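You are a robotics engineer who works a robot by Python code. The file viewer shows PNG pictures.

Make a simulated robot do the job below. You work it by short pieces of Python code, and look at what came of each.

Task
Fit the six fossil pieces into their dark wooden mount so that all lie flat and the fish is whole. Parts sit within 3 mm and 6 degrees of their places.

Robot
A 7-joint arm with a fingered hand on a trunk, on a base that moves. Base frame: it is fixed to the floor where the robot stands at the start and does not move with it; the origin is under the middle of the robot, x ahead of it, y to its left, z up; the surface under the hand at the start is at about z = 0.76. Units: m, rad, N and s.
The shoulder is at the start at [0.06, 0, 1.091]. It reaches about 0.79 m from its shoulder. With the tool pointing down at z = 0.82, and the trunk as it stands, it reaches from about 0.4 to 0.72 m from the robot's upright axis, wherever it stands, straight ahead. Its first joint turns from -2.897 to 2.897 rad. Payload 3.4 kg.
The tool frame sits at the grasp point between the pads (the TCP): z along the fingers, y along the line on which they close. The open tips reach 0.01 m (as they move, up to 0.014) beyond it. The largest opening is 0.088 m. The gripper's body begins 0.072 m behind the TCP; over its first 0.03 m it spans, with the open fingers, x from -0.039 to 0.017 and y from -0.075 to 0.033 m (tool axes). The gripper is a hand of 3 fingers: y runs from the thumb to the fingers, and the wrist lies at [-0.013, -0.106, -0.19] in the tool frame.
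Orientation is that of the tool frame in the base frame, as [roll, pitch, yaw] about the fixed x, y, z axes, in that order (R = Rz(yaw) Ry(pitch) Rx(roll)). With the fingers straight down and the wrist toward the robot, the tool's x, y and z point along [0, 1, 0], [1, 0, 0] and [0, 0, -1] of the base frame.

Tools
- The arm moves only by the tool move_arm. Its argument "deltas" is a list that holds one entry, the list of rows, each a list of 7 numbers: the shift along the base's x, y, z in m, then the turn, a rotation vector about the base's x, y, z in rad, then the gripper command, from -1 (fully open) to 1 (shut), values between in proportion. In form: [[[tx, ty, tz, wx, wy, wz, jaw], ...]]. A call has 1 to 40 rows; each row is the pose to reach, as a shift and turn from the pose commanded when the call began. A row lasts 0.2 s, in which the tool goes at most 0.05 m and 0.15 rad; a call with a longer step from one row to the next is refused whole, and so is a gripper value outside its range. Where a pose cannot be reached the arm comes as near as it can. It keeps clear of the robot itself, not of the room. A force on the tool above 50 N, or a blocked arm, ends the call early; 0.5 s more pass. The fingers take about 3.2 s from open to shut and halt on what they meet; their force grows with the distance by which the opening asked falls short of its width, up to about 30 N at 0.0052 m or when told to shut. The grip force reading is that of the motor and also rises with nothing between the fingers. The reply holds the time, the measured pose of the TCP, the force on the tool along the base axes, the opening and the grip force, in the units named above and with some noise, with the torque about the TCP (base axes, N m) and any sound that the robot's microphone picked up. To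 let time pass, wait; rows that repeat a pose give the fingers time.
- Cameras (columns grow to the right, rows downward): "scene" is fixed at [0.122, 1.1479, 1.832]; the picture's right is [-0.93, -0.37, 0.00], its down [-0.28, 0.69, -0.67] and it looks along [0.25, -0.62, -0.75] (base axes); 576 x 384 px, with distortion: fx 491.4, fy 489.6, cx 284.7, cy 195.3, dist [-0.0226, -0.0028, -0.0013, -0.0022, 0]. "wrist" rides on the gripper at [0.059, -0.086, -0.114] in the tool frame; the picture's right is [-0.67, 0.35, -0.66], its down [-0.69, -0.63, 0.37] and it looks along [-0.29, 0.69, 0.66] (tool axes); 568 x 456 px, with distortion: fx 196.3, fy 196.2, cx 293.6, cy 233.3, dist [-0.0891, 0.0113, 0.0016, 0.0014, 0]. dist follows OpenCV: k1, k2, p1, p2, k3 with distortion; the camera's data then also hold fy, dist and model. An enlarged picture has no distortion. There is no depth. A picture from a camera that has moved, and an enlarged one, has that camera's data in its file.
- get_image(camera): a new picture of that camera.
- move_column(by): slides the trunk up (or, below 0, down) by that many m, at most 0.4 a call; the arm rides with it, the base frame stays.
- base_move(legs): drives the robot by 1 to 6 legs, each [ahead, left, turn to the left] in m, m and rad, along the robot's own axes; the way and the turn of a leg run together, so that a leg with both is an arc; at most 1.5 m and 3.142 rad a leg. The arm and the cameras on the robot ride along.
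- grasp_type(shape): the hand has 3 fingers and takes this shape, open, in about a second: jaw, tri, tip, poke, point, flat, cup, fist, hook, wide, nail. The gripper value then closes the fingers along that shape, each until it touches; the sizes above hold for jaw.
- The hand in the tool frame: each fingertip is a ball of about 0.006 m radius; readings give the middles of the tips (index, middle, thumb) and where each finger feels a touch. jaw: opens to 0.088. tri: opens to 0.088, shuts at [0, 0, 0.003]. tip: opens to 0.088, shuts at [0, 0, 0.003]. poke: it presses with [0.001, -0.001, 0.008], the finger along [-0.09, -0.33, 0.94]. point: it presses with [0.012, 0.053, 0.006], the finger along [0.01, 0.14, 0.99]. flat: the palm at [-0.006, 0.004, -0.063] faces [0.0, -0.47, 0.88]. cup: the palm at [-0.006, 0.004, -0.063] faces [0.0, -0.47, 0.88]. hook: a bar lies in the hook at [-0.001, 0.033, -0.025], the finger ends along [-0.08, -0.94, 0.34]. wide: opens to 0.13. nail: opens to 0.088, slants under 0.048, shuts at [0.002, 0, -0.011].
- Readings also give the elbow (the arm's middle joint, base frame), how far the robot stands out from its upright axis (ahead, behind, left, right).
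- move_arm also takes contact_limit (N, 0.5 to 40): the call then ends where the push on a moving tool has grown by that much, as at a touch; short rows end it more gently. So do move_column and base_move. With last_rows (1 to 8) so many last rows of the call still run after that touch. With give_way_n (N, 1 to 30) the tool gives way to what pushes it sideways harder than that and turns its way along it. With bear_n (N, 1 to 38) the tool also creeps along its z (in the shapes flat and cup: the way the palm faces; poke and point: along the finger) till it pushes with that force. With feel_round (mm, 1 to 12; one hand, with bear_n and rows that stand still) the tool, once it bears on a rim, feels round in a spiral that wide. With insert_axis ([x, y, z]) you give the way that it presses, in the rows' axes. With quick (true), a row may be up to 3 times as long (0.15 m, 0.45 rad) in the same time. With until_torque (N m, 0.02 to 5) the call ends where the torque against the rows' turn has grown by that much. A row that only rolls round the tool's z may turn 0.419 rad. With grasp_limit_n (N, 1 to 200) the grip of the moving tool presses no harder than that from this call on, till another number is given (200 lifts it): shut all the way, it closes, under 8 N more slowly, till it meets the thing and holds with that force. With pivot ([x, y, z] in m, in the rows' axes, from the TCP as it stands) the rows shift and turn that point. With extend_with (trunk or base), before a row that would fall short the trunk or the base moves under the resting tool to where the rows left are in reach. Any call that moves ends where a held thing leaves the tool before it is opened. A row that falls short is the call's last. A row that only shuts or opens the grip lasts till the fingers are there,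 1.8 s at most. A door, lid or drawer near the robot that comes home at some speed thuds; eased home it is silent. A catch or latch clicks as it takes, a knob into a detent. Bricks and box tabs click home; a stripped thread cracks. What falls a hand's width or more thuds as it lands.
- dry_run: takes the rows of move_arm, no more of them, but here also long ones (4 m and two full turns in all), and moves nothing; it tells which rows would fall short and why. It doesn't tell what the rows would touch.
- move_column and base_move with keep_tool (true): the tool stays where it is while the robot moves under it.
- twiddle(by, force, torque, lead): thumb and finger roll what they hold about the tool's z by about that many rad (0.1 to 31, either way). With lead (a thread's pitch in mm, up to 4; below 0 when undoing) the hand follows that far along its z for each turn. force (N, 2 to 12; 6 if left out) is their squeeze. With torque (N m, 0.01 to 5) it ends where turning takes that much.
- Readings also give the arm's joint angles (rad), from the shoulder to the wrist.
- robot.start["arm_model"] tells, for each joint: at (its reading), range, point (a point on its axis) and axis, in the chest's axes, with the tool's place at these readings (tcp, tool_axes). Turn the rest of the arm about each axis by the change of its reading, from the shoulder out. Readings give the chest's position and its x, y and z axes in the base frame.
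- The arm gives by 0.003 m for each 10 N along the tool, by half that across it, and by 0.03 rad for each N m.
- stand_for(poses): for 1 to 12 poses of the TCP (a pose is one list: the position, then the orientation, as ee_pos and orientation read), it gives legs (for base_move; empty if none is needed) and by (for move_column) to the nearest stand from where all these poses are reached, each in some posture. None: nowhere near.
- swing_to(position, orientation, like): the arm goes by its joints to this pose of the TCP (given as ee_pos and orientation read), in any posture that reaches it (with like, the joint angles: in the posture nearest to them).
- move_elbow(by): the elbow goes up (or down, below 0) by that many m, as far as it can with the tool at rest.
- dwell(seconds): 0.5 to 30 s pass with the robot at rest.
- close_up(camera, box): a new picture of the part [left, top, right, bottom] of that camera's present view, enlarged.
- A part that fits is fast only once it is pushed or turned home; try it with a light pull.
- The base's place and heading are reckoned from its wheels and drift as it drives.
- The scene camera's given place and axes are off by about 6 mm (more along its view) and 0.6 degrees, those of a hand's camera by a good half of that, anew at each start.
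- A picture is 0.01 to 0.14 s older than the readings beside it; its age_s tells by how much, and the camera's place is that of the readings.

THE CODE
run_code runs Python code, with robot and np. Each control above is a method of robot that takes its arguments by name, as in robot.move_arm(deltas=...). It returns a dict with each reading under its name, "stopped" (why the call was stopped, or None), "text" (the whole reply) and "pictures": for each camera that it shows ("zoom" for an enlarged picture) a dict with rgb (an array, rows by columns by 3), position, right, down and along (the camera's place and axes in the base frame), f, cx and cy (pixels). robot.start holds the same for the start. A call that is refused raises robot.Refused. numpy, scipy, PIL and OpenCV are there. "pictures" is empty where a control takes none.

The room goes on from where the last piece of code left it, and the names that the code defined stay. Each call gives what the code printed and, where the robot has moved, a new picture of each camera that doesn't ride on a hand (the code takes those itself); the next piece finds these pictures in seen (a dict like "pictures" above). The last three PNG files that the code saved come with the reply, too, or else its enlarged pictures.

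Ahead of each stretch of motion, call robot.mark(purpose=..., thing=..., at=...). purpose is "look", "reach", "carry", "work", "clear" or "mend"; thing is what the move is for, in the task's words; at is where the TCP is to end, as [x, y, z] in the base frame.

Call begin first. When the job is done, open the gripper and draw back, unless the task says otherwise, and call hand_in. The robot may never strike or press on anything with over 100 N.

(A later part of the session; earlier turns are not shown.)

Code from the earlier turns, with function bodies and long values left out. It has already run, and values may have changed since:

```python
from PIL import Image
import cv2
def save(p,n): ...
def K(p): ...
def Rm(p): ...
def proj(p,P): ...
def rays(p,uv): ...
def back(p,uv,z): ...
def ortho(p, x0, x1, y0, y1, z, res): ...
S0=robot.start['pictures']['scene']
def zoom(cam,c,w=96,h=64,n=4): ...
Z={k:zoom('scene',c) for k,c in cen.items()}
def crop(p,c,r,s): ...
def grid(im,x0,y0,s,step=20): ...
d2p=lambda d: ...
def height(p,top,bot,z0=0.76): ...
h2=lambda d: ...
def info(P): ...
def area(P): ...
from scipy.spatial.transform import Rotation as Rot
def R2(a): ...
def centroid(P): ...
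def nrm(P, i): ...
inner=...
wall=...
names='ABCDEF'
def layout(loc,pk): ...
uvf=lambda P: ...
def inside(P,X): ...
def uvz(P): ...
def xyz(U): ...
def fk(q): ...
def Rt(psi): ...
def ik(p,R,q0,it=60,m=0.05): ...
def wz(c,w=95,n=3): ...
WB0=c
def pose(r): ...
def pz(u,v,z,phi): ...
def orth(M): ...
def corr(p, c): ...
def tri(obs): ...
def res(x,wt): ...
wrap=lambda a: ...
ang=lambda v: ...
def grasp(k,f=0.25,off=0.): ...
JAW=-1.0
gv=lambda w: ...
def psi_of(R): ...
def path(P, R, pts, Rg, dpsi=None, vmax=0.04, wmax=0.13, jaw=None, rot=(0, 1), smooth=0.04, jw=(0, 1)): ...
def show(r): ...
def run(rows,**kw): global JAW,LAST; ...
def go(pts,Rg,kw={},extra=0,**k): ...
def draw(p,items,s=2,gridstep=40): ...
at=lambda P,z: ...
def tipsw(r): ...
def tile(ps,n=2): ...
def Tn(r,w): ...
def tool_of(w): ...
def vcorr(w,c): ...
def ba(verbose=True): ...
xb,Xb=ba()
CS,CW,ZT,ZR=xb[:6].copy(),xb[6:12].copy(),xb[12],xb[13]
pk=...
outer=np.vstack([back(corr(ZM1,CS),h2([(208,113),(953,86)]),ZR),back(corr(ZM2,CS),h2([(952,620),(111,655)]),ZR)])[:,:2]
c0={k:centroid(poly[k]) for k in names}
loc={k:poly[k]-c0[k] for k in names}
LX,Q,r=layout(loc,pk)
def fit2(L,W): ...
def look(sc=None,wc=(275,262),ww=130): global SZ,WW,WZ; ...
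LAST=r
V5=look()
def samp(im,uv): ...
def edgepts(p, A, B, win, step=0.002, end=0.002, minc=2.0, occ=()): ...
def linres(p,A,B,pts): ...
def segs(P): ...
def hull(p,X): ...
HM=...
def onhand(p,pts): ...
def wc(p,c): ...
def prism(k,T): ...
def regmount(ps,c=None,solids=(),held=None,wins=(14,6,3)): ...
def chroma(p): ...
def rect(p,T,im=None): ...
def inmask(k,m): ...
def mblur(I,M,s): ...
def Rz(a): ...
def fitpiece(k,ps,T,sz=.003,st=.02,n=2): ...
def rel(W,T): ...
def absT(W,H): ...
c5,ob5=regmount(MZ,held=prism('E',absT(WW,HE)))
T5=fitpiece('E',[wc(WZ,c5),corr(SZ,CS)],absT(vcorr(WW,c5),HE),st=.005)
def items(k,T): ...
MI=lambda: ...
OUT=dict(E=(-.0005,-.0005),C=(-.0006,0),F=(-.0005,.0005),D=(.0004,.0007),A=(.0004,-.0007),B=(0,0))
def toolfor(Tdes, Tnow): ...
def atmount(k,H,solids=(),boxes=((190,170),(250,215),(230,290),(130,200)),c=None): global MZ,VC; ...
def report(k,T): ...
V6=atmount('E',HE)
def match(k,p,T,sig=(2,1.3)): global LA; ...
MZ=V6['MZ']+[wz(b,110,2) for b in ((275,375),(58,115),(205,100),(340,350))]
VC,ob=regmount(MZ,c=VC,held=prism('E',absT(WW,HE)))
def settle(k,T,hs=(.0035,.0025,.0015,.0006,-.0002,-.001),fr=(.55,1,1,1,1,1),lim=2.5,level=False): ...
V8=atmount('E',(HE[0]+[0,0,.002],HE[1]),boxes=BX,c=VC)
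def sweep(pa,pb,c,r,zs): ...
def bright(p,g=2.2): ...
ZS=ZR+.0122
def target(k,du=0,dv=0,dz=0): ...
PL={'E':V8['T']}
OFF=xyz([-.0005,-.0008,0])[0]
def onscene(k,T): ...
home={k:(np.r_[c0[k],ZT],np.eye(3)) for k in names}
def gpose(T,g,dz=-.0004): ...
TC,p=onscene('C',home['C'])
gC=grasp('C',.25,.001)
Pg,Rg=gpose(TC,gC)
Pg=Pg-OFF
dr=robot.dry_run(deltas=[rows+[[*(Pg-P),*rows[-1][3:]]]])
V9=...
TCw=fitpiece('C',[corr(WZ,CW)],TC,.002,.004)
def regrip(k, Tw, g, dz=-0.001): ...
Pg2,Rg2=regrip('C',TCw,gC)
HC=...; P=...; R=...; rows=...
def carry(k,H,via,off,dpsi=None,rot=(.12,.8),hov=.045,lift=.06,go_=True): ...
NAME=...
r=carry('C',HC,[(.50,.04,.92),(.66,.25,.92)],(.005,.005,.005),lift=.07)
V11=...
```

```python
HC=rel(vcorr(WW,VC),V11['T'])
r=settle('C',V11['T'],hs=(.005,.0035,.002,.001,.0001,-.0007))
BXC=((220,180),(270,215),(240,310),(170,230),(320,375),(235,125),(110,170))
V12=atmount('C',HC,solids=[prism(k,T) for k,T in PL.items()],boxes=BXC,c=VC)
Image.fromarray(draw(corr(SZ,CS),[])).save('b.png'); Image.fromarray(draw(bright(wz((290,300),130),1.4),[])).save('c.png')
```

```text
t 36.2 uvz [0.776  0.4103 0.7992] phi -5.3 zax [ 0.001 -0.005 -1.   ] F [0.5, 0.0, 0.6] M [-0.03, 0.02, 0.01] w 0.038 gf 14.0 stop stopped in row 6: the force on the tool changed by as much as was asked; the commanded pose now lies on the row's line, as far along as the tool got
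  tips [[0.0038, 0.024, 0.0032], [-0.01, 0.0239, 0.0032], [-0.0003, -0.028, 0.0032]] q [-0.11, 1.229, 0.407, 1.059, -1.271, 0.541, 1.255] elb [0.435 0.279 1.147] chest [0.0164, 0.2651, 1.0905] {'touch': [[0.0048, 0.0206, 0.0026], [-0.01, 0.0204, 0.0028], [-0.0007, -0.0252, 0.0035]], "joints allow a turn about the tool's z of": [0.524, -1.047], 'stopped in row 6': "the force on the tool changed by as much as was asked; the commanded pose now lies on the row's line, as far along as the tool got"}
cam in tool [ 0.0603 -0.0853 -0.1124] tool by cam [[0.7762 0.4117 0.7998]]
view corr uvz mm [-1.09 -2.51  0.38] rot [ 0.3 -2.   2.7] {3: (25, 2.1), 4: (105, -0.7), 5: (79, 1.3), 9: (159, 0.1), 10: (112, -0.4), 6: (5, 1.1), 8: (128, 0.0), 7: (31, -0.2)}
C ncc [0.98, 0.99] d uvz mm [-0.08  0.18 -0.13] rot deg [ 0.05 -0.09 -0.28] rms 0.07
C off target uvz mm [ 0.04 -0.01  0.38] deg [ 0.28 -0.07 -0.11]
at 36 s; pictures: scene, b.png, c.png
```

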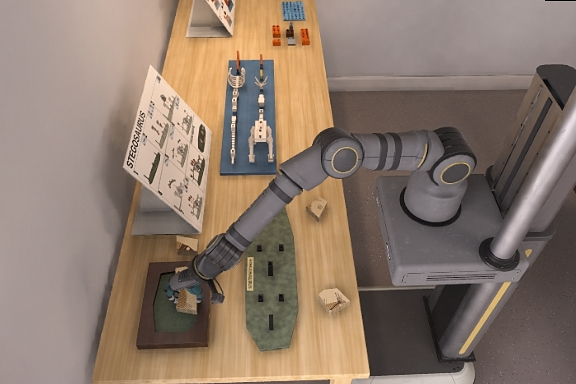

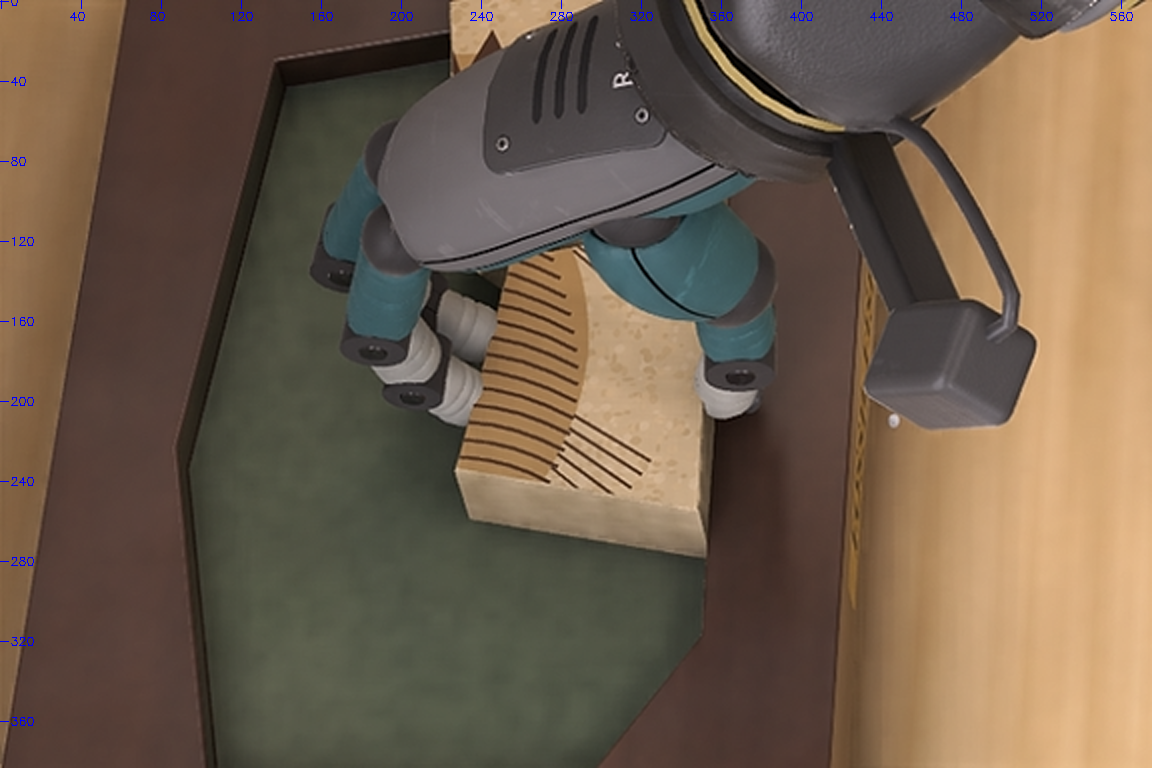

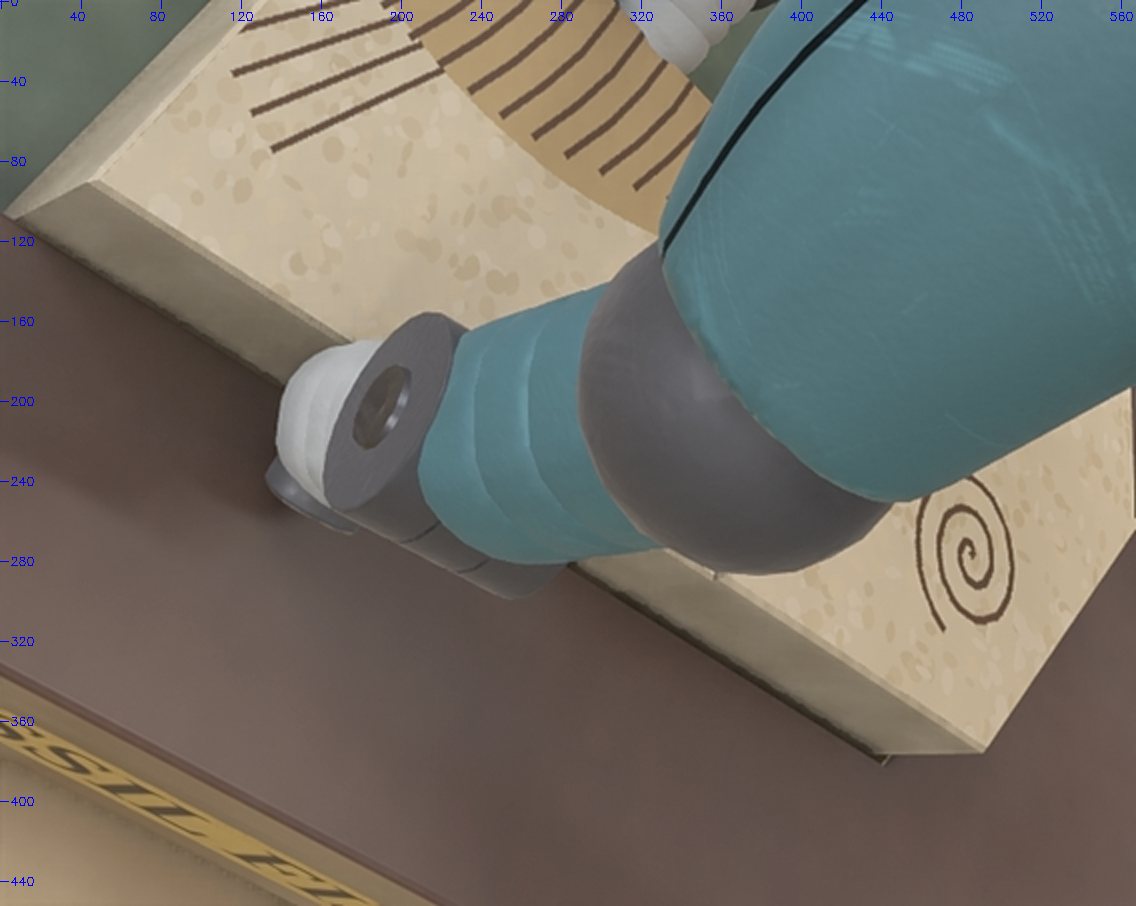

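```python
P,R=pose(LAST)
robot.mark(purpose='clear',thing=NAME['C'],at=(P+[0,0,.04]).round(4).tolist())
r=run([[0,0,0,0,0,0,gv(.056)]])
V13=atmount('C',HC,solids=[prism(k,T) for k,T in PL.items()],boxes=BXC,c=VC); PL['C']=V13['T']
OFF=xyz([-.0007,-.0010,0])[0]
def reach(k,g,via,w,dpsi=None,rot=(.1,.9),Rg=None,jw=(.15,.7),lift=.045):
    T,p=onscene(k,home[k]); Pg,Rg0=gpose(T,g); Pg=Pg-OFF; P,R=pose(LAST); Rg=Rg0 if Rg is None else Rg
    rows=path(P,R,[P+[0,0,lift]]+[xyz(v)[0] for v in via]+[Pg+[0,0,.06],Pg+[0,0,.028]],Rg,dpsi=dpsi,vmax=.04,rot=rot,smooth=.035,jaw=gv(w),jw=jw)
    dr=robot.dry_run(deltas=[rows+[[*(Pg-P),*rows[-1][3:]]]]); print(len(rows),dr['text'])
    if 'every row' in dr['text'] and np.linalg.norm(T[0]-home[k][0])<.002:
        robot.mark(purpose='reach',thing=NAME[k],at=Pg.round(4).tolist())
        run(rows); V=look(); it=items(k,T)+[(tipsw(LAST),(0,0,255),0)]
        Image.fromarray(draw(corr(SZ,CS),it)).save('b.png'); Image.fromarray(draw(corr(WZ,CW),it)).save('c.png'); return T,Pg,V
    Image.fromarray(draw(p,items(k,T))).save('b.png'); return T,Pg,None
gF=grasp('F',.45,-.001); print(gF)
if np.linalg.norm(PL['C'][0]-target('C')[0])<.001: TF,Pg,V14=reach('F',gF,[(.66,.41,.875),(.52,.405,.875)],.075)
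```

```text
t 37.5 uvz [0.7762 0.4102 0.7992] phi -5.3 zax [ 0.002 -0.005 -1.   ] F [0.3, -0.8, 0.9] M [0.0, 0.03, 0.01] w 0.0582 gf 0.0 stop None
  tips [[0.0054, 0.034, 0.0032], [-0.0101, 0.0346, 0.0032], [-0.0002, -0.0349, 0.0034]] q [-0.11, 1.227, 0.405, 1.061, -1.272, 0.539, 1.257] elb [0.435 0.279 1.147] chest [0.0165, 0.2651, 1.0905] {'mean force': [0.02, 0.14, 0.01], "joints allow a turn about the tool's z of": [0.524, -1.047]}
cam in tool [ 0.0602 -0.0853 -0.1124] tool by cam [[0.7764 0.4116 0.7998]]
view corr uvz mm [-1.06 -2.43  0.37] rot [ 0.2 -2.3  2.6] {3: (28, 1.9), 4: (106, -0.6), 5: (79, 1.3), 9: (158, 0.1), 10: (112, -0.3), 6: (5, 1.1), 8: (128, 0.0), 7: (31, -0.2)}
C ncc [0.98, 0.99] d uvz mm [-0.11  0.31 -0.33] rot deg [ 0.08  0.19 -0.25] rms 0.06
C off target uvz mm [0.21 0.04 0.2 ] deg [ 0.28  0.12 -0.09]
(array([ 0.00325715, -0.00094295]), np.float64(2.560435473229421), np.float64(0.058142938033139635), array([29.5, 24.1, 21.9,  2.8]), np.float64(12.5))
F ncc [1.0] d uvz mm [-0.03 -0.   -0.  ] rot deg [ 0. -0. -0.] rms 0.0
21 every row is in reach
fingertips at the last pose, as now bent (base frame): [[0.199, 0.555, 0.78], [0.207, 0.568, 0.78], [0.259, 0.521, 0.78]]
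t 42.3 uvz [0.4238 0.4064 0.8113] phi 123.2 zax [ 0.001  0.002 -1.   ] F [-0.6, 0.0, -0.6] M [-0.02, 0.0, -0.01] w 0.0754 gf 0.0 stop None
  tips [[0.0052, 0.0431, 0.0033], [-0.01, 0.0421, 0.0032], [0.0003, -0.0441, 0.0031]] q [0.894, 1.492, 1.248, 2.142, -1.052, 0.92, -1.197] elb [0.368 0.058 1.101] chest [0.0157, 0.2659, 1.0917] {"joints allow a turn about the tool's z of": [0.524, -2.618]}
cam in tool [ 0.058  -0.0862 -0.1135] tool by cam [[0.4255 0.406  0.8129]]
at 42 s; pictures: scene, b.png, c.png
```

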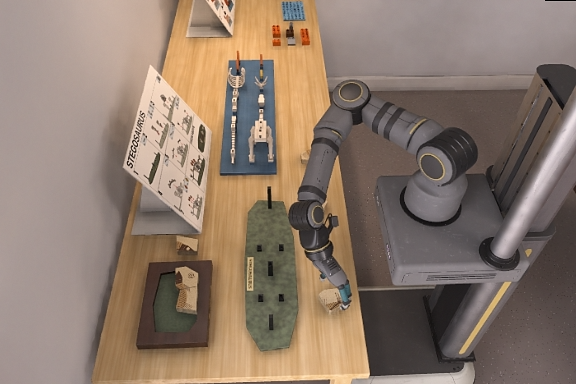

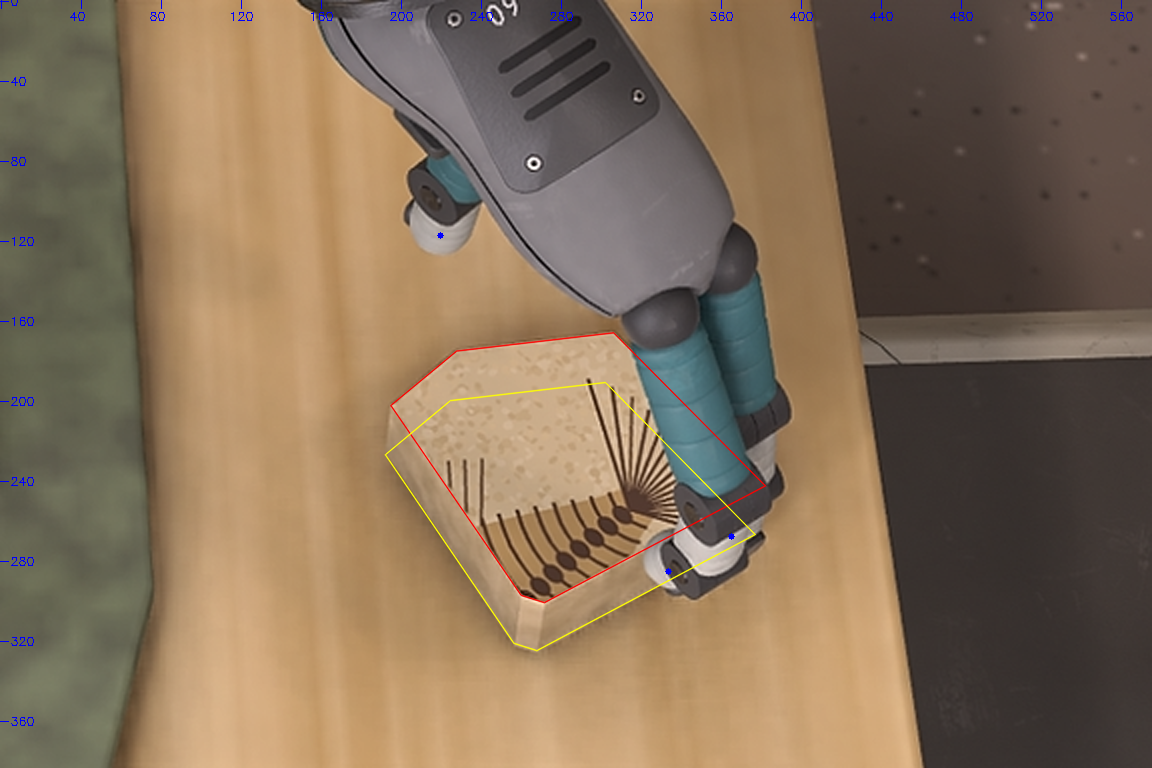

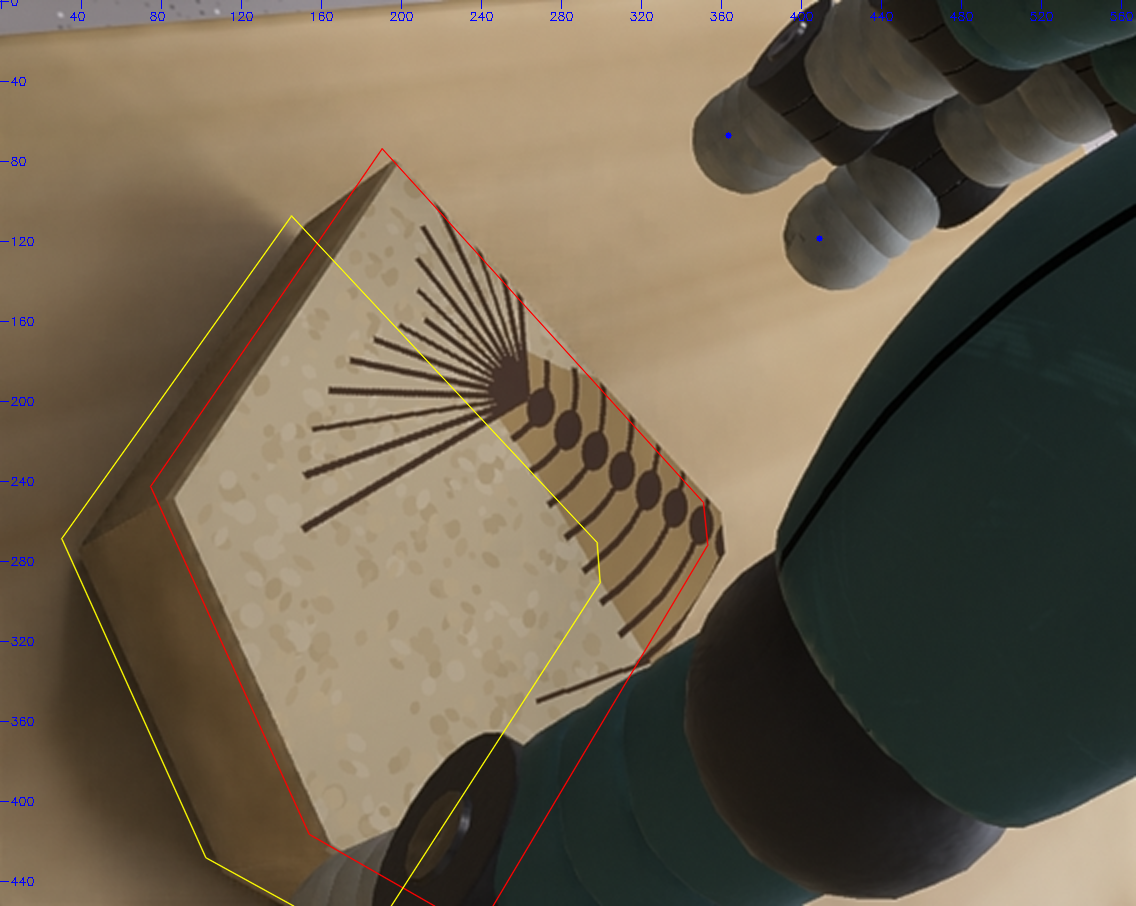

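```python
def grip(k,T,g,Pg,dz=-.001,Rfix=None):
    Tw=fitpiece(k,[corr(WZ,CW)],T,.002,.004)
    Pg2,Rg2=regrip(k,Tw,g,dz); print(uvz(Pg),uvz(Pg2))
    if Rfix is not None: Rg2=Rg2@Rfix
    assert np.linalg.norm(Pg2-Pg)<.01 and abs(Pg2[2]-Pg[2])<.003
    P,R=pose(LAST); rows=path(P,R,[Pg2+[0,0,.012],Pg2],Rg2,vmax=.014,smooth=.008,rot=(0,.7)); rows.append(rows[-1][:6]+[JAW]); rows.append(rows[-1][:6]+[1.0])
    run(rows); V=look()
    T=fitpiece(k,[corr(WZ,CW)],Tw,.002,.004); H=rel(WW,T); print(H[0])
    it=items(k,T)+[(tipsw(LAST),(0,0,255),0)]
    Image.fromarray(draw(corr(SZ,CS),[])).save('b.png'); Image.fromarray(draw(corr(WZ,CW),it)).save('c.png')
    return H,V
gF=grasp('F',.55,-.0062); print(gF,info(loc['F'])[0])
HF,V15=grip('F',TF,gF,Pg)
print((at(loc['F'],0)@HF[1].T+HF[0]).round(4))
```

```text
(array([0.00604411, 0.00353117]), np.float64(2.5823165160518196), np.float64(0.056984963501322226), array([34.2, 19.5, 16. ,  3.2]), np.float64(12.5)) [19.1 33.2 45.5 53.6  4.9 49.4]
F ncc [0.79] d uvz mm [1.65 1.63 0.45] rot deg [-0.   -0.03 -0.09] rms 0.01
[[0.42641842 0.40541217 0.78319925]] [[0.43005532 0.40942401 0.78141834]]
t 45.2 uvz [0.4315 0.4081 0.7822] phi 124.7 zax [ 0.003 -0.004 -1.   ] F [0.5, 0.6, 0.2] M [0.0, -0.02, 0.01] w 0.0542 gf 14.3 stop None
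  tips [[0.0053, 0.0314, 0.0033], [-0.0103, 0.0304, 0.003], [0.0003, -0.0341, 0.0033]] q [0.833, 1.541, 1.18, 2.058, -1.08, 0.906, -1.257] elb [0.379 0.067 1.087] chest [0.0157, 0.2659, 1.0917] {'mean force': [-0.13, -0.01, 0.06], 'touch': [[0.0051, 0.0283, 0.0029], [-0.0092, 0.0254, 0.0032], [0.0006, -0.0308, 0.0029]], "joints allow a turn about the tool's z of": [0.524, -2.618]}
cam in tool [ 0.0576 -0.0845 -0.1128] tool by cam [[0.4322 0.4093 0.7831]]
F ncc [0.81] d uvz mm [ 0.59 -1.14  0.24] rot deg [-0.01 -0.02 -0.44] rms 0.01
[ 0.0069324   0.00204912 -0.00116915]
[[-0.0149 -0.0284 -0.0011]
 [ 0.0042 -0.03   -0.001 ]
 [ 0.0331 -0.0138 -0.001 ]
 [ 0.0343  0.0317 -0.0013]
 [-0.0188  0.0247 -0.0014]
 [-0.0215  0.0206 -0.0014]]
at 45 s; pictures: scene, b.png, c.png
```

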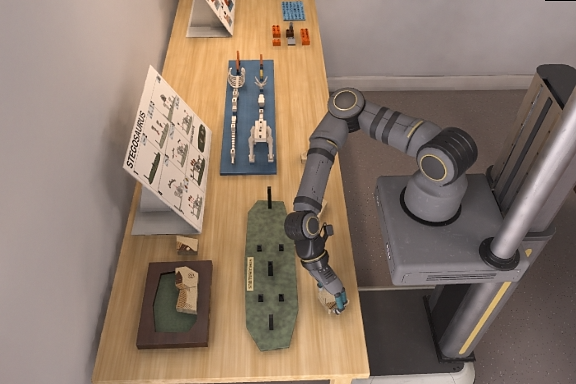

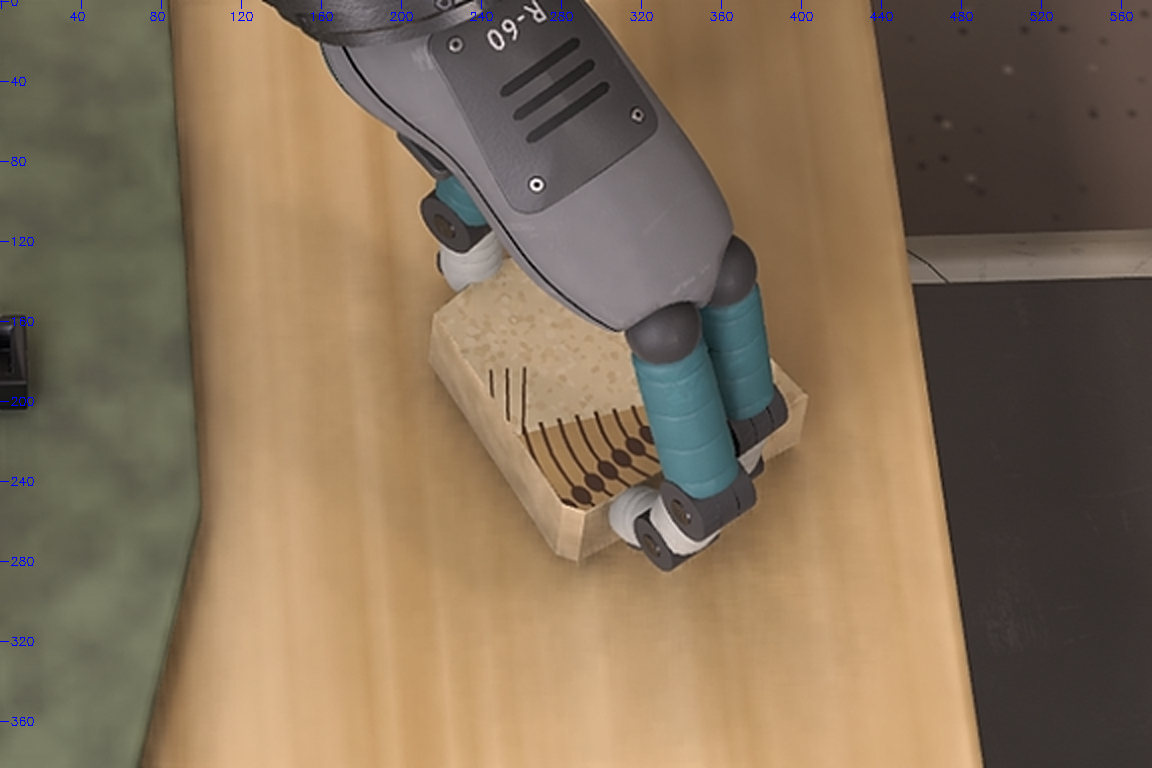

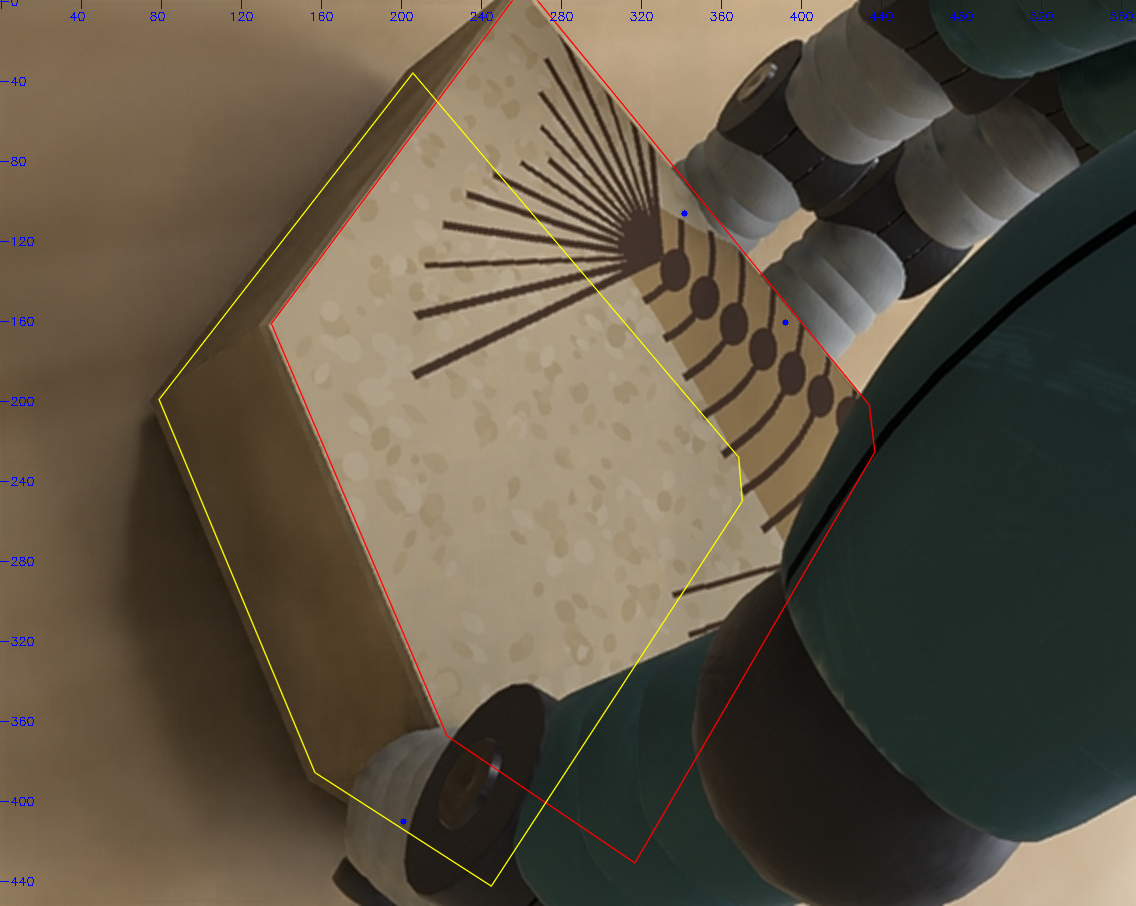

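```python
def carry2(k,H,via,off,dpsi=None,rot=(.12,.88),lift=.05):
    T=absT(WW,H); T=(T[0]+OFF+(pose(LAST)[0]-tool_of(WW)[0]),T[1])
    Pg,Rg=toolfor(target(k,*off),T); P,R=pose(LAST)
    rows=path(P,R,([P+[0,0,lift]] if lift else [])+[xyz(v)[0] for v in via]+[Pg+[0,0,.03],Pg],Rg,dpsi=dpsi,vmax=.035,rot=rot,smooth=.03)
    dr=robot.dry_run(deltas=[rows+[[*(toolfor(target(k),T)[0]-P),*rows[-1][3:]]]]); print(len(rows),uvz(Pg),dr['text'])
    if 'every row' in dr['text']:
        robot.mark(purpose='carry',thing=NAME[k],at=toolfor(target(k),T)[0].round(4).tolist()); return run(rows)
def autoboxes():
    p=corr(WW,CW); X=np.vstack([at(outer,ZR),at((outer+np.roll(outer,1,0))/2,ZR),at(pk[[0,2,3,5]],ZR)]); u=proj(p,X); out=[]
    for x_,a in zip(X,u):
        if (x_-p['position'])@p['along']>.03 and -10<a[0]<578 and -10<a[1]<466 and cv2.pointPolygonTest(HM.astype(np.float32),tuple(map(float,a)),True)<25: out.append((float(np.clip(a[0],71,497)),float(np.clip(a[1],57,399))))
    return out
def atm(k,H,c=None,st=.03,scene=True):
    global MZ,VC
    V=look(); MZ=[wz(b,140,2) for b in autoboxes()]+[WZ]; V['MZ']=MZ
    VC,ob=regmount(MZ,c=np.r_[OFF,0,0,0] if c is None else c,solids=[prism(j,T) for j,T in PL.items() if j!=k],held=prism(k,absT(WW,H))); V['c']=VC
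    T=fitpiece(k,[wc(WZ,VC)]+([corr(SZ,CS)] if scene else []),absT(vcorr(WW,VC),H),st=st); V['T']=T; report(k,T)
    return V
for k in 'EC':
    T,p=onscene(k,(np.r_[PL[k][0][:2],ZS],Rz(ang(PL[k][1][:,0])))); report(k,T); PL[k]=T
SEC=p
r=carry2('F',HF,[(.51,.41,.885),(.67,.43,.885)],(.008,.0005,.030))
if r:
    V16=atm('F',HF)
    it=items('F',V16['T'])+MI()+items('C',PL['C'])
    Image.fromarray(draw(SEC,[])).save('a.png'); Image.fromarray(draw(corr(SZ,CS),it)).save('b.png');Image.fromarray(draw(wc(WZ,VC),it)).save('c.png')
```

```text
E ncc [1.0] d uvz mm [-0.02 -0.06 -0.  ] rot deg [ 0.    0.   -0.12] rms 0.02
E off target uvz mm [ 0.49  0.29 -0.  ] deg [ 0.    0.   -0.23]
C ncc [0.99] d uvz mm [-0.    0.04 -0.  ] rot deg [ 0.    0.   -0.08] rms 0.02
C off target uvz mm [ 0.21  0.08 -0.  ] deg [ 0.    0.   -0.17]
22 [[0.78689927 0.45567645 0.83057331]] every row is in reach
fingertips at the last pose, as now bent (base frame): [[0.563, 0.742, 0.797], [0.567, 0.727, 0.797], [0.503, 0.715, 0.797]]
t 50.4 uvz [0.7862 0.4566 0.8297] phi -3.8 zax [-0.003  0.005 -1.   ] F [-0.2, 0.3, -1.9] M [0.0, 0.0, 0.0] w 0.0525 gf 14.2 stop None
  tips [[0.0045, 0.0316, 0.0041], [-0.0095, 0.029, 0.0032], [0.0008, -0.0357, 0.0033]] q [-0.175, 1.292, 0.508, 0.855, -1.189, 0.668, 1.093] elb [0.432 0.298 1.138] chest [0.0168, 0.2665, 1.0906] {'touch': [[0.0063, 0.0278, 0.0046], [-0.0093, 0.0258, 0.0027], [0.001, -0.0318, 0.0027]], "joints allow a turn about the tool's z of": [0.349, -0.873]}
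cam in tool [ 0.0594 -0.0844 -0.1112] tool by cam [[0.7871 0.4568 0.8293]]
view corr uvz mm [-0.93 -1.02 -0.16] rot [-2.8 -4.   2.2] {0: (12, 1.8), 7: (209, -0.1), 8: (287, -0.1), 9: (206, 0.1), 4: (132, -0.2), 10: (121, -0.0), 3: (35, 0.3), 2: (3, 1.9)}
F ncc [0.97, 0.99] d uvz mm [-1.17  0.47  1.01] rot deg [-1.46  0.37  0.  ] rms 0.08
F off target uvz mm [ 6.83  2.11 29.56] deg [-1.56 -0.12 -0.15]
at 50 s; pictures: scene, a.png, b.png, c.png
```

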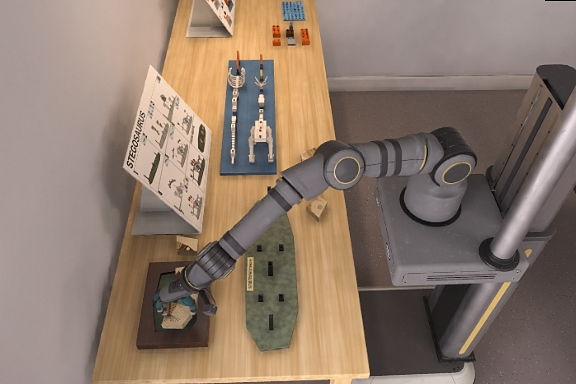

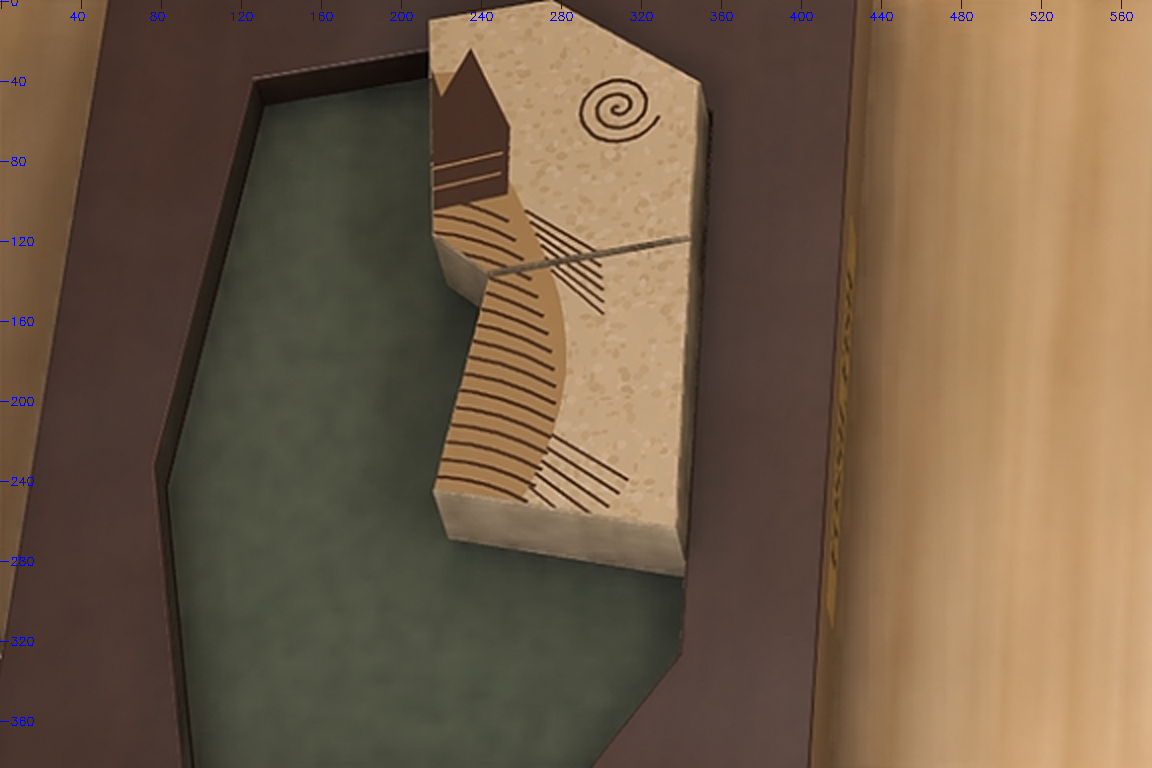

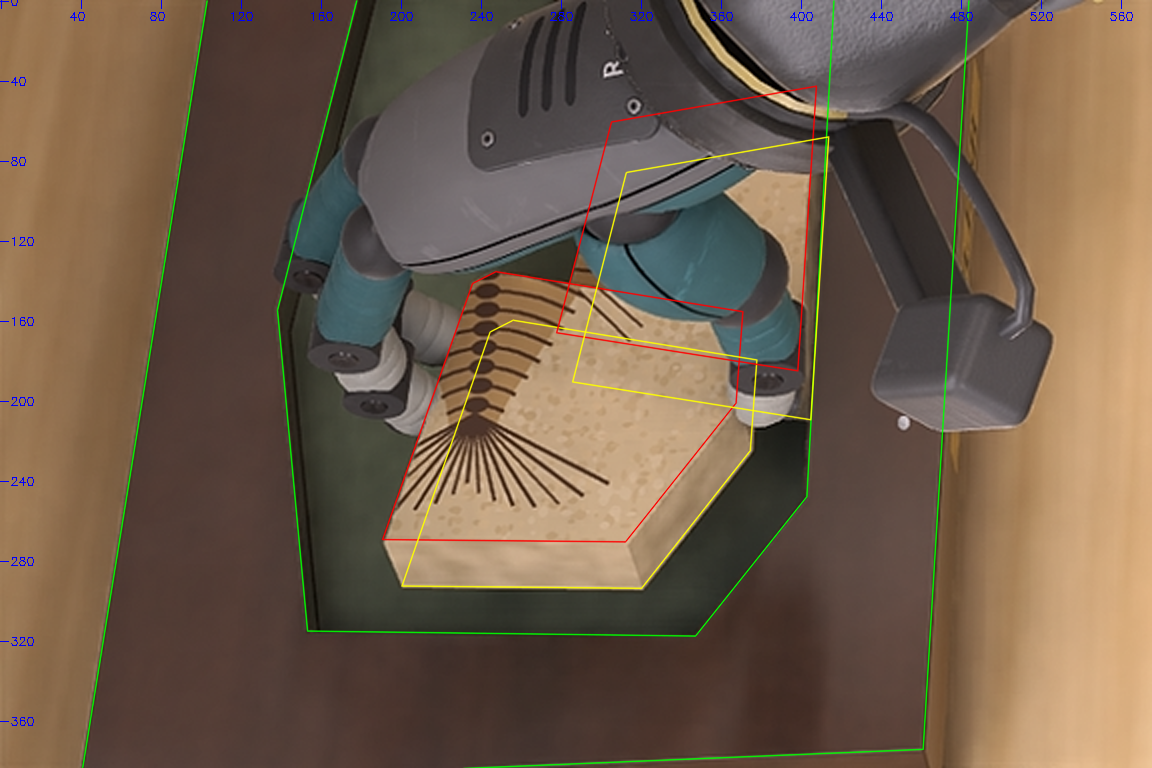

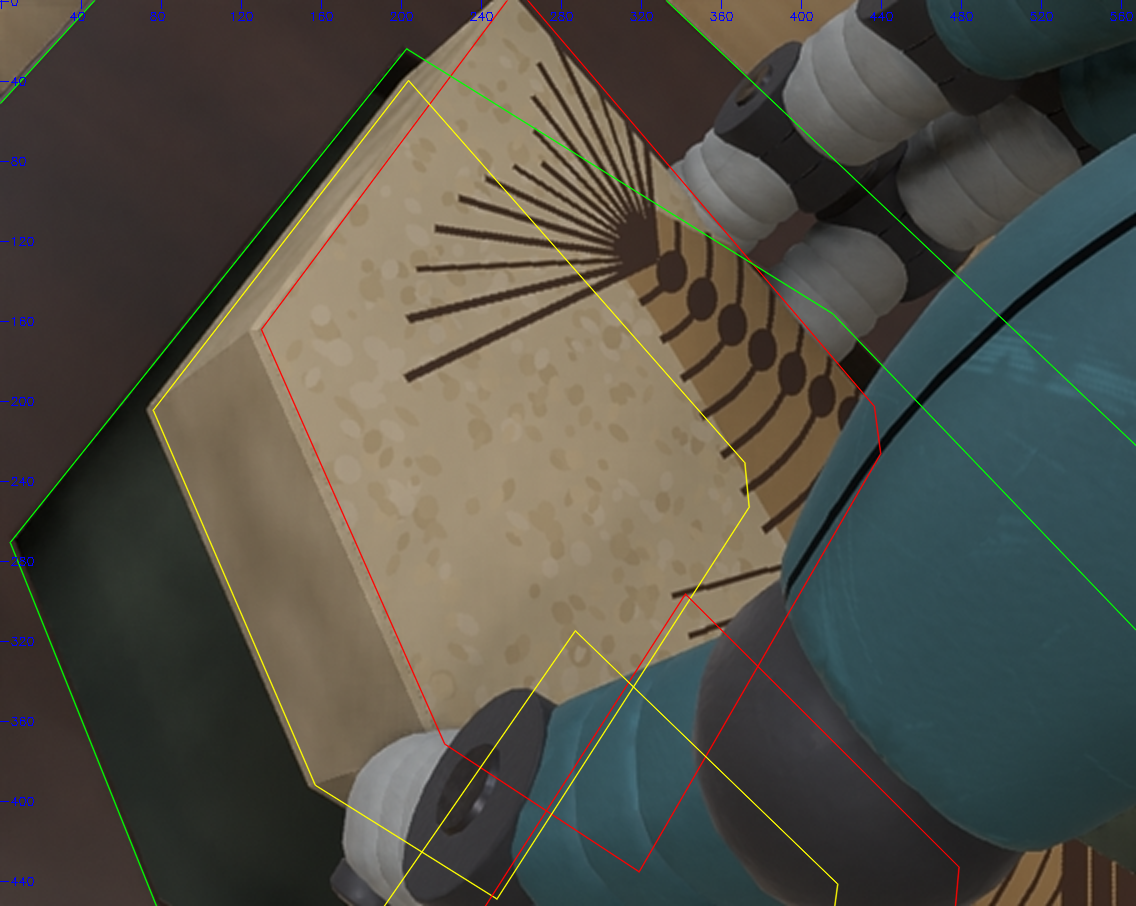

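```python
CH=.0005
def edgeoffs(k,p,T,wrist,occ=()):
    L=loc[k]; n=len(L); out={}; cam=T[1].T@(p['position']-T[0]); win=.0016*p['f']/np.linalg.norm(cam)
    for i in range(n):
        A,B=L[i],L[(i+1)%n]; N=nrm(L,i); s=((cam[:2]-A)@N)/cam[2]
        if s>1: z,add=-.022,.002
        elif s>0: z,add=-.020,0
        elif s>-1: z,add=-CH,0
        else: z,add=0,CH
        X=at(np.array([A-add*N,B-add*N]),z)@T[1].T+T[0]
        e=edgepts(p,X[0],X[1],win/np.hypot(1,s),step=.001,end=.001,minc=3.5,occ=occ)
        if wrist: e=e[~onhand(p,e)]
        if len(e)<3: continue
        r=rays(p,e)@T[1]; P=cam+r*((z-cam[2])/r[:,2])[:,None]
        out[i]=np.c_[(P[:,:2]-A)@(B-A)/np.sum((B-A)**2),((P[:,:2]-A)@N+add)*1e3]
    return out
import io,contextlib
def q_(f,*a,**k):
    with contextlib.redirect_stdout(io.StringIO()): return f(*a,**k)
OBS={k:[('ref',corr(Z[k],CS),home[k],0)] for k in names}
def addobs(k,n,p,T,wrist,sz=.002,st=.01): OBS[k].append((n,p,q_(fitpiece,k,[p],T,sz if wrist else 1e-4,st if wrist else 1e-4),wrist))
addobs('E','5w',wc(V5['WZ'],c5),T5,1); addobs('E','5s',corr(V5['SZ'],CS),T5,0); addobs('E','6w',wc(V6['WZ'],V6['c']),V6['T'],1); addobs('E','6s',corr(V6['SZ'],CS),V6['T'],0); addobs('E','8s',corr(V8['SZ'],CS),V8['T'],0); addobs('E','ps',SEC,PL['E'],0)
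addobs('C','11w',wc(V11['WZ'],V11['c']),V11['T'],1); addobs('C','11s',corr(V11['SZ'],CS),V11['T'],0); addobs('C','ps',SEC,PL['C'],0); addobs('C','9w',corr(V9['WZ'],CW),TCw,1)
addobs('F','16w',wc(V16['WZ'],V16['c']),V16['T'],1); addobs('F','16s',corr(V16['SZ'],CS),V16['T'],0)
addobs('A','6w',wc(V6['MZ'][-1],V6['c']),home['A'],1); addobs('B','0w',wc(WB0,xb[14:20]),home['B'],1)
def plotoffs(ks,name):
    im=np.full((len(ks)*200,1200,3),255,np.uint8); cols=[(0,0,0),(255,0,0),(0,160,0),(0,0,255),(255,140,0),(200,0,200),(0,180,180),(120,120,120)]
    for a,k in enumerate(ks):
        for i in range(len(loc[k])):
            for y in (-1,-.5,0,.5,1): cv2.line(im,(i*200+10,int(a*200+100-y*60)),(i*200+190,int(a*200+100-y*60)),(215,215,215) if y else (130,130,130),1)
            cv2.putText(im,k+str(i),(i*200+10,a*200+18),0,.5,(0,0,0),1)
        for c,(n,p,T,w) in zip(cols*2,OBS[k]):
            for i,d in edgeoffs(k,p,T,w).items():
                for t,o in d: cv2.circle(im,(int(i*200+10+180*t),int(a*200+100-np.clip(o,-1.6,1.6)*60)),2,c,-1)
    Image.fromarray(im).save(name)
plotoffs(names,'a.png')
```

```text
at 50 s; pictures: a.png
```

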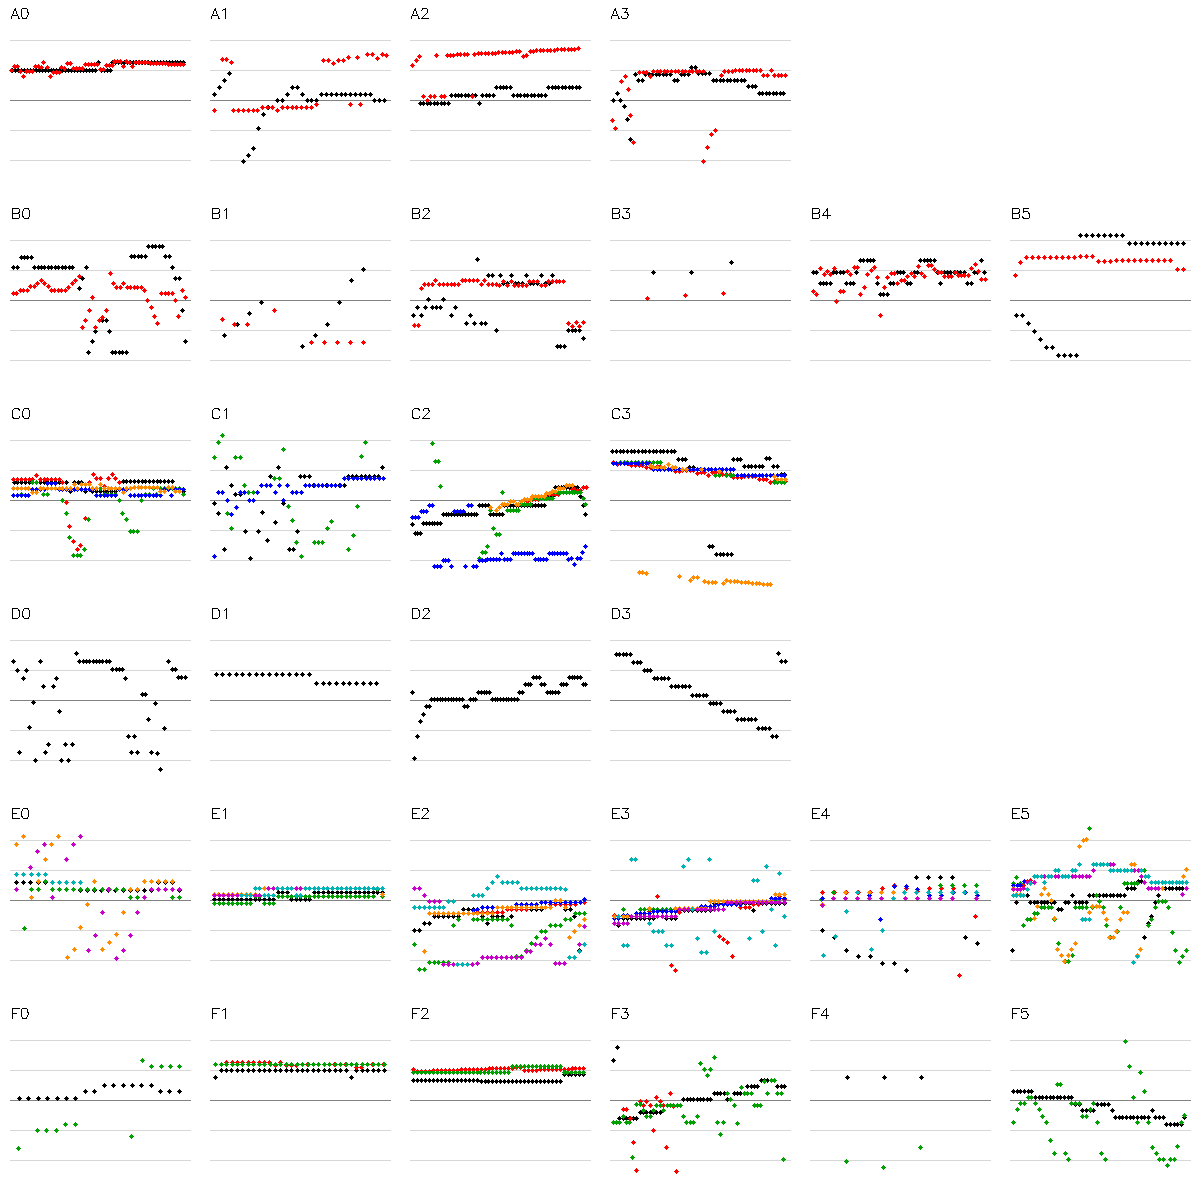

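```python
def applyoffs(k,o):
    L=loc[k]; n=len(L); ln=[(L[i]+nrm(L,i)*o[i][0]*1e-3,L[(i+1)%n]+nrm(L,i)*o[i][1]*1e-3) for i in range(n)]; out=[]
    for i in range(n):
        (a,b),(c,d)=ln[i-1],ln[i]; t=np.linalg.solve(np.c_[b-a,c-d],c-a); out.append(a+t[0]*(b-a))
    loc[k]=np.array(out)
loc0={k:v.copy() for k,v in loc.items()}
for k,o in dict(A=[(.5,.6),(.1,.1),(.1,.2),(.45,.4)],B=[(.3,.2),(.25,.25),(.3,.3),(.3,.3),(.4,.45),(.7,.65)],C=[(.22,.2),(.1,.4),(-.4,.2),(.62,.35)],D=[(.6,.5),(.45,.3),(-.05,.25),(.8,-.7)],E=[(.3,.2),(.05,.15),(-.3,0),(-.28,0),(.1,.15),(.15,.25)],F=[(.1,.4),(.58,.58),(.48,.52),(-.35,.3),(.35,.35),(.15,-.4)]).items(): applyoffs(k,o)
LX0=LX.copy(); LX,Q,r=layout(loc,pk); print(LX[18:],r.round(1))
for i,k in enumerate(names): print(k,(uvf(LX[3*i:3*i+2]-LX0[3*i:3*i+2])*1e3).round(2),np.degrees(wrap(LX[3*i+2]-LX0[3*i+2])).round(2))
def gaps(PS,only=None):
    Q={k:(at(loc[k],-.01)@T[1].T+T[0])[:,:2] for k,T in PS.items()}; o=[]
    for a,i,b,j in inner:
        if a in Q and b in Q and (only is None or only in (a,b)): o.append(f"{a}-{b} "+"/".join(f"{(q-Q[a][i])@nrm(Q[a],i)*1e3:.1f}" for q in (Q[b][j],Q[b][(j+1)%len(Q[b])])))
    for a,i,j in wall:
        if a in Q and (only is None or only==a): o.append(f"{a}{i}|wall "+"/".join(f"{(pk[j]-q)@nrm(pk,j)*1e3:.1f}" for q in (Q[a][i],Q[a][(i+1)%len(Q[a])])))
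    print('; '.join(o))
OUT=dict(E=(0,0),C=(0,0),F=(-.0004,.0002),D=(.0003,.0005),A=(.0003,-.0005),B=(0,0))
for k in PL: report(k,PL[k])
gaps({**PL,'F':target('F')}); gaps({**PL,'F':target('F',.006,-.0006)},'F'); report('F',V16['T'])
```

```text
[0.00065964 0.00097861] [-0.2  0.  -0.  -0.2  0.1  0.1  0.1  0.1  0.1 -0.4 -0.4  0.1  0.  -0.
 -0.   0.  -0.1  0.1  0.1 -0.1 -0.1  0.   0.  -0.1  0.2  0.1  0.1  0.2
 -0.1 -0.1 -0.1 -0.1  0.   0.1  0.1  0.  -0.1 -0.1  0.2  0.2  0.  -0.
  0.  -0.4 -0.2 -0.  -0.1  0.2  0.1  0.1  0.1  0.   0.2  0.  -0.1 -0.3
  0.   0.1  0.2 -0.2]
A [-0.26 -0.56] -0.33
B [-0.17 -0.24] -0.59
C [-0.49 -0.16] -0.51
D [ 0.28 -0.01] 0.34
E [-0.53 -0.12] -0.31
F [-0.1   0.02] -0.24
E off target uvz mm [ 0.52 -0.1  -0.  ] deg [0.   0.   0.09]
C off target uvz mm [ 0.1   0.24 -0.  ] deg [0.   0.   0.34]
C-E 0.8/1.2; C-F 0.3/0.8; E0|wall 0.8/0.8; E1|wall 1.2/0.8; E2|wall 1.3/1.4; C2|wall 1.1/1.0; F0|wall 0.7/0.7; F1|wall 0.7/0.6; F2|wall 1.0/0.8
C-F 0.9/1.4; F0|wall 6.7/6.7; F1|wall 6.0/5.9; F2|wall 1.4/1.2
F off target uvz mm [ 6.82  2.39 29.56] deg [-1.56 -0.12  0.09]
at 50 s; pictures: none, as the robot has not moved
```

```python
OUT['F']=(-.0003,.0003)
def lower(k,T,offs,lim=2.5,level=1.,fr0=.7):
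    P,R=pose(LAST); rows=[]
    D=Rot.from_matrix(target(k)[1]@T[1].T).as_rotvec(); D[:2]*=level
    for n,o in enumerate(offs):
        Pg,Rg=toolfor((target(k,*np.array(o)*1e-3)[0],Rot.from_rotvec(D).as_matrix()@T[1]),T); d=Pg-P; f=fr0 if n==0 else 1
        rows.append([float(d[0]*f),float(d[1]*f),float(d[2]),*map(float,D*f),JAW])
    return run(rows,contact_limit=lim)
HF=rel(vcorr(WW,VC),V16['T'])
r=lower('F',V16['T'],[(6,-.5,28),(6,-.5,25),(6,-.5,21),(6,-.5,16.5),(5.5,-.45,12),(5,-.4,8),(4.5,-.35,5.5)],lim=3,level=1.1)
V17=atm('F',HF,c=VC); gaps({**PL,'F':V17['T']},'F')
Image.fromarray(draw(corr(SZ,CS),[])).save('b.png');Image.fromarray(draw(wc(WZ,VC),items('F',V17['T'])+MI())).save('c.png')
```

```text
t 52.2 uvz [0.7836 0.4539 0.8054] phi -3.9 zax [-0.021  0.025 -0.999] F [-0.3, -0.5, -1.0] M [-0.01, 0.0, 0.0] w 0.052 gf 14.0 stop None
  tips [[0.0045, 0.0316, 0.0041], [-0.0088, 0.0286, 0.0034], [0.0015, -0.0348, 0.0033]] q [-0.168, 1.326, 0.489, 0.862, -1.192, 0.611, 1.119] elb [0.436 0.298 1.124] chest [0.0168, 0.2665, 1.0906] {'touch': [[0.0057, 0.0279, 0.0031], [-0.0077, 0.0264, 0.0026], [0.0007, -0.0311, 0.0028]], "joints allow a turn about the tool's z of": [0.349, -0.873]}
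cam in tool [ 0.0595 -0.0851 -0.1133] tool by cam [[0.7841 0.4544 0.8072]]
view corr uvz mm [-0.41 -1.25 -1.36] rot [-1.9 -4.7  2.8] {0: (18, 1.9), 7: (198, -0.1), 8: (255, -0.0), 9: (188, -0.4), 4: (112, 1.7), 5: (47, 0.8), 10: (84, -0.1), 3: (32, 1.8)}
F ncc [0.97, 0.99] d uvz mm [0.14 0.62 0.15] rot deg [ 0.31  0.06 -0.33] rms 0.08
F off target uvz mm [4.35 0.18 6.59] deg [ 0.3   0.36 -0.22]
C-F 1.4/2.1; F0|wall 5.0/5.1; F1|wall 4.1/4.1; F2|wall 0.5/0.4
at 52 s; pictures: scene, b.png, c.png
```

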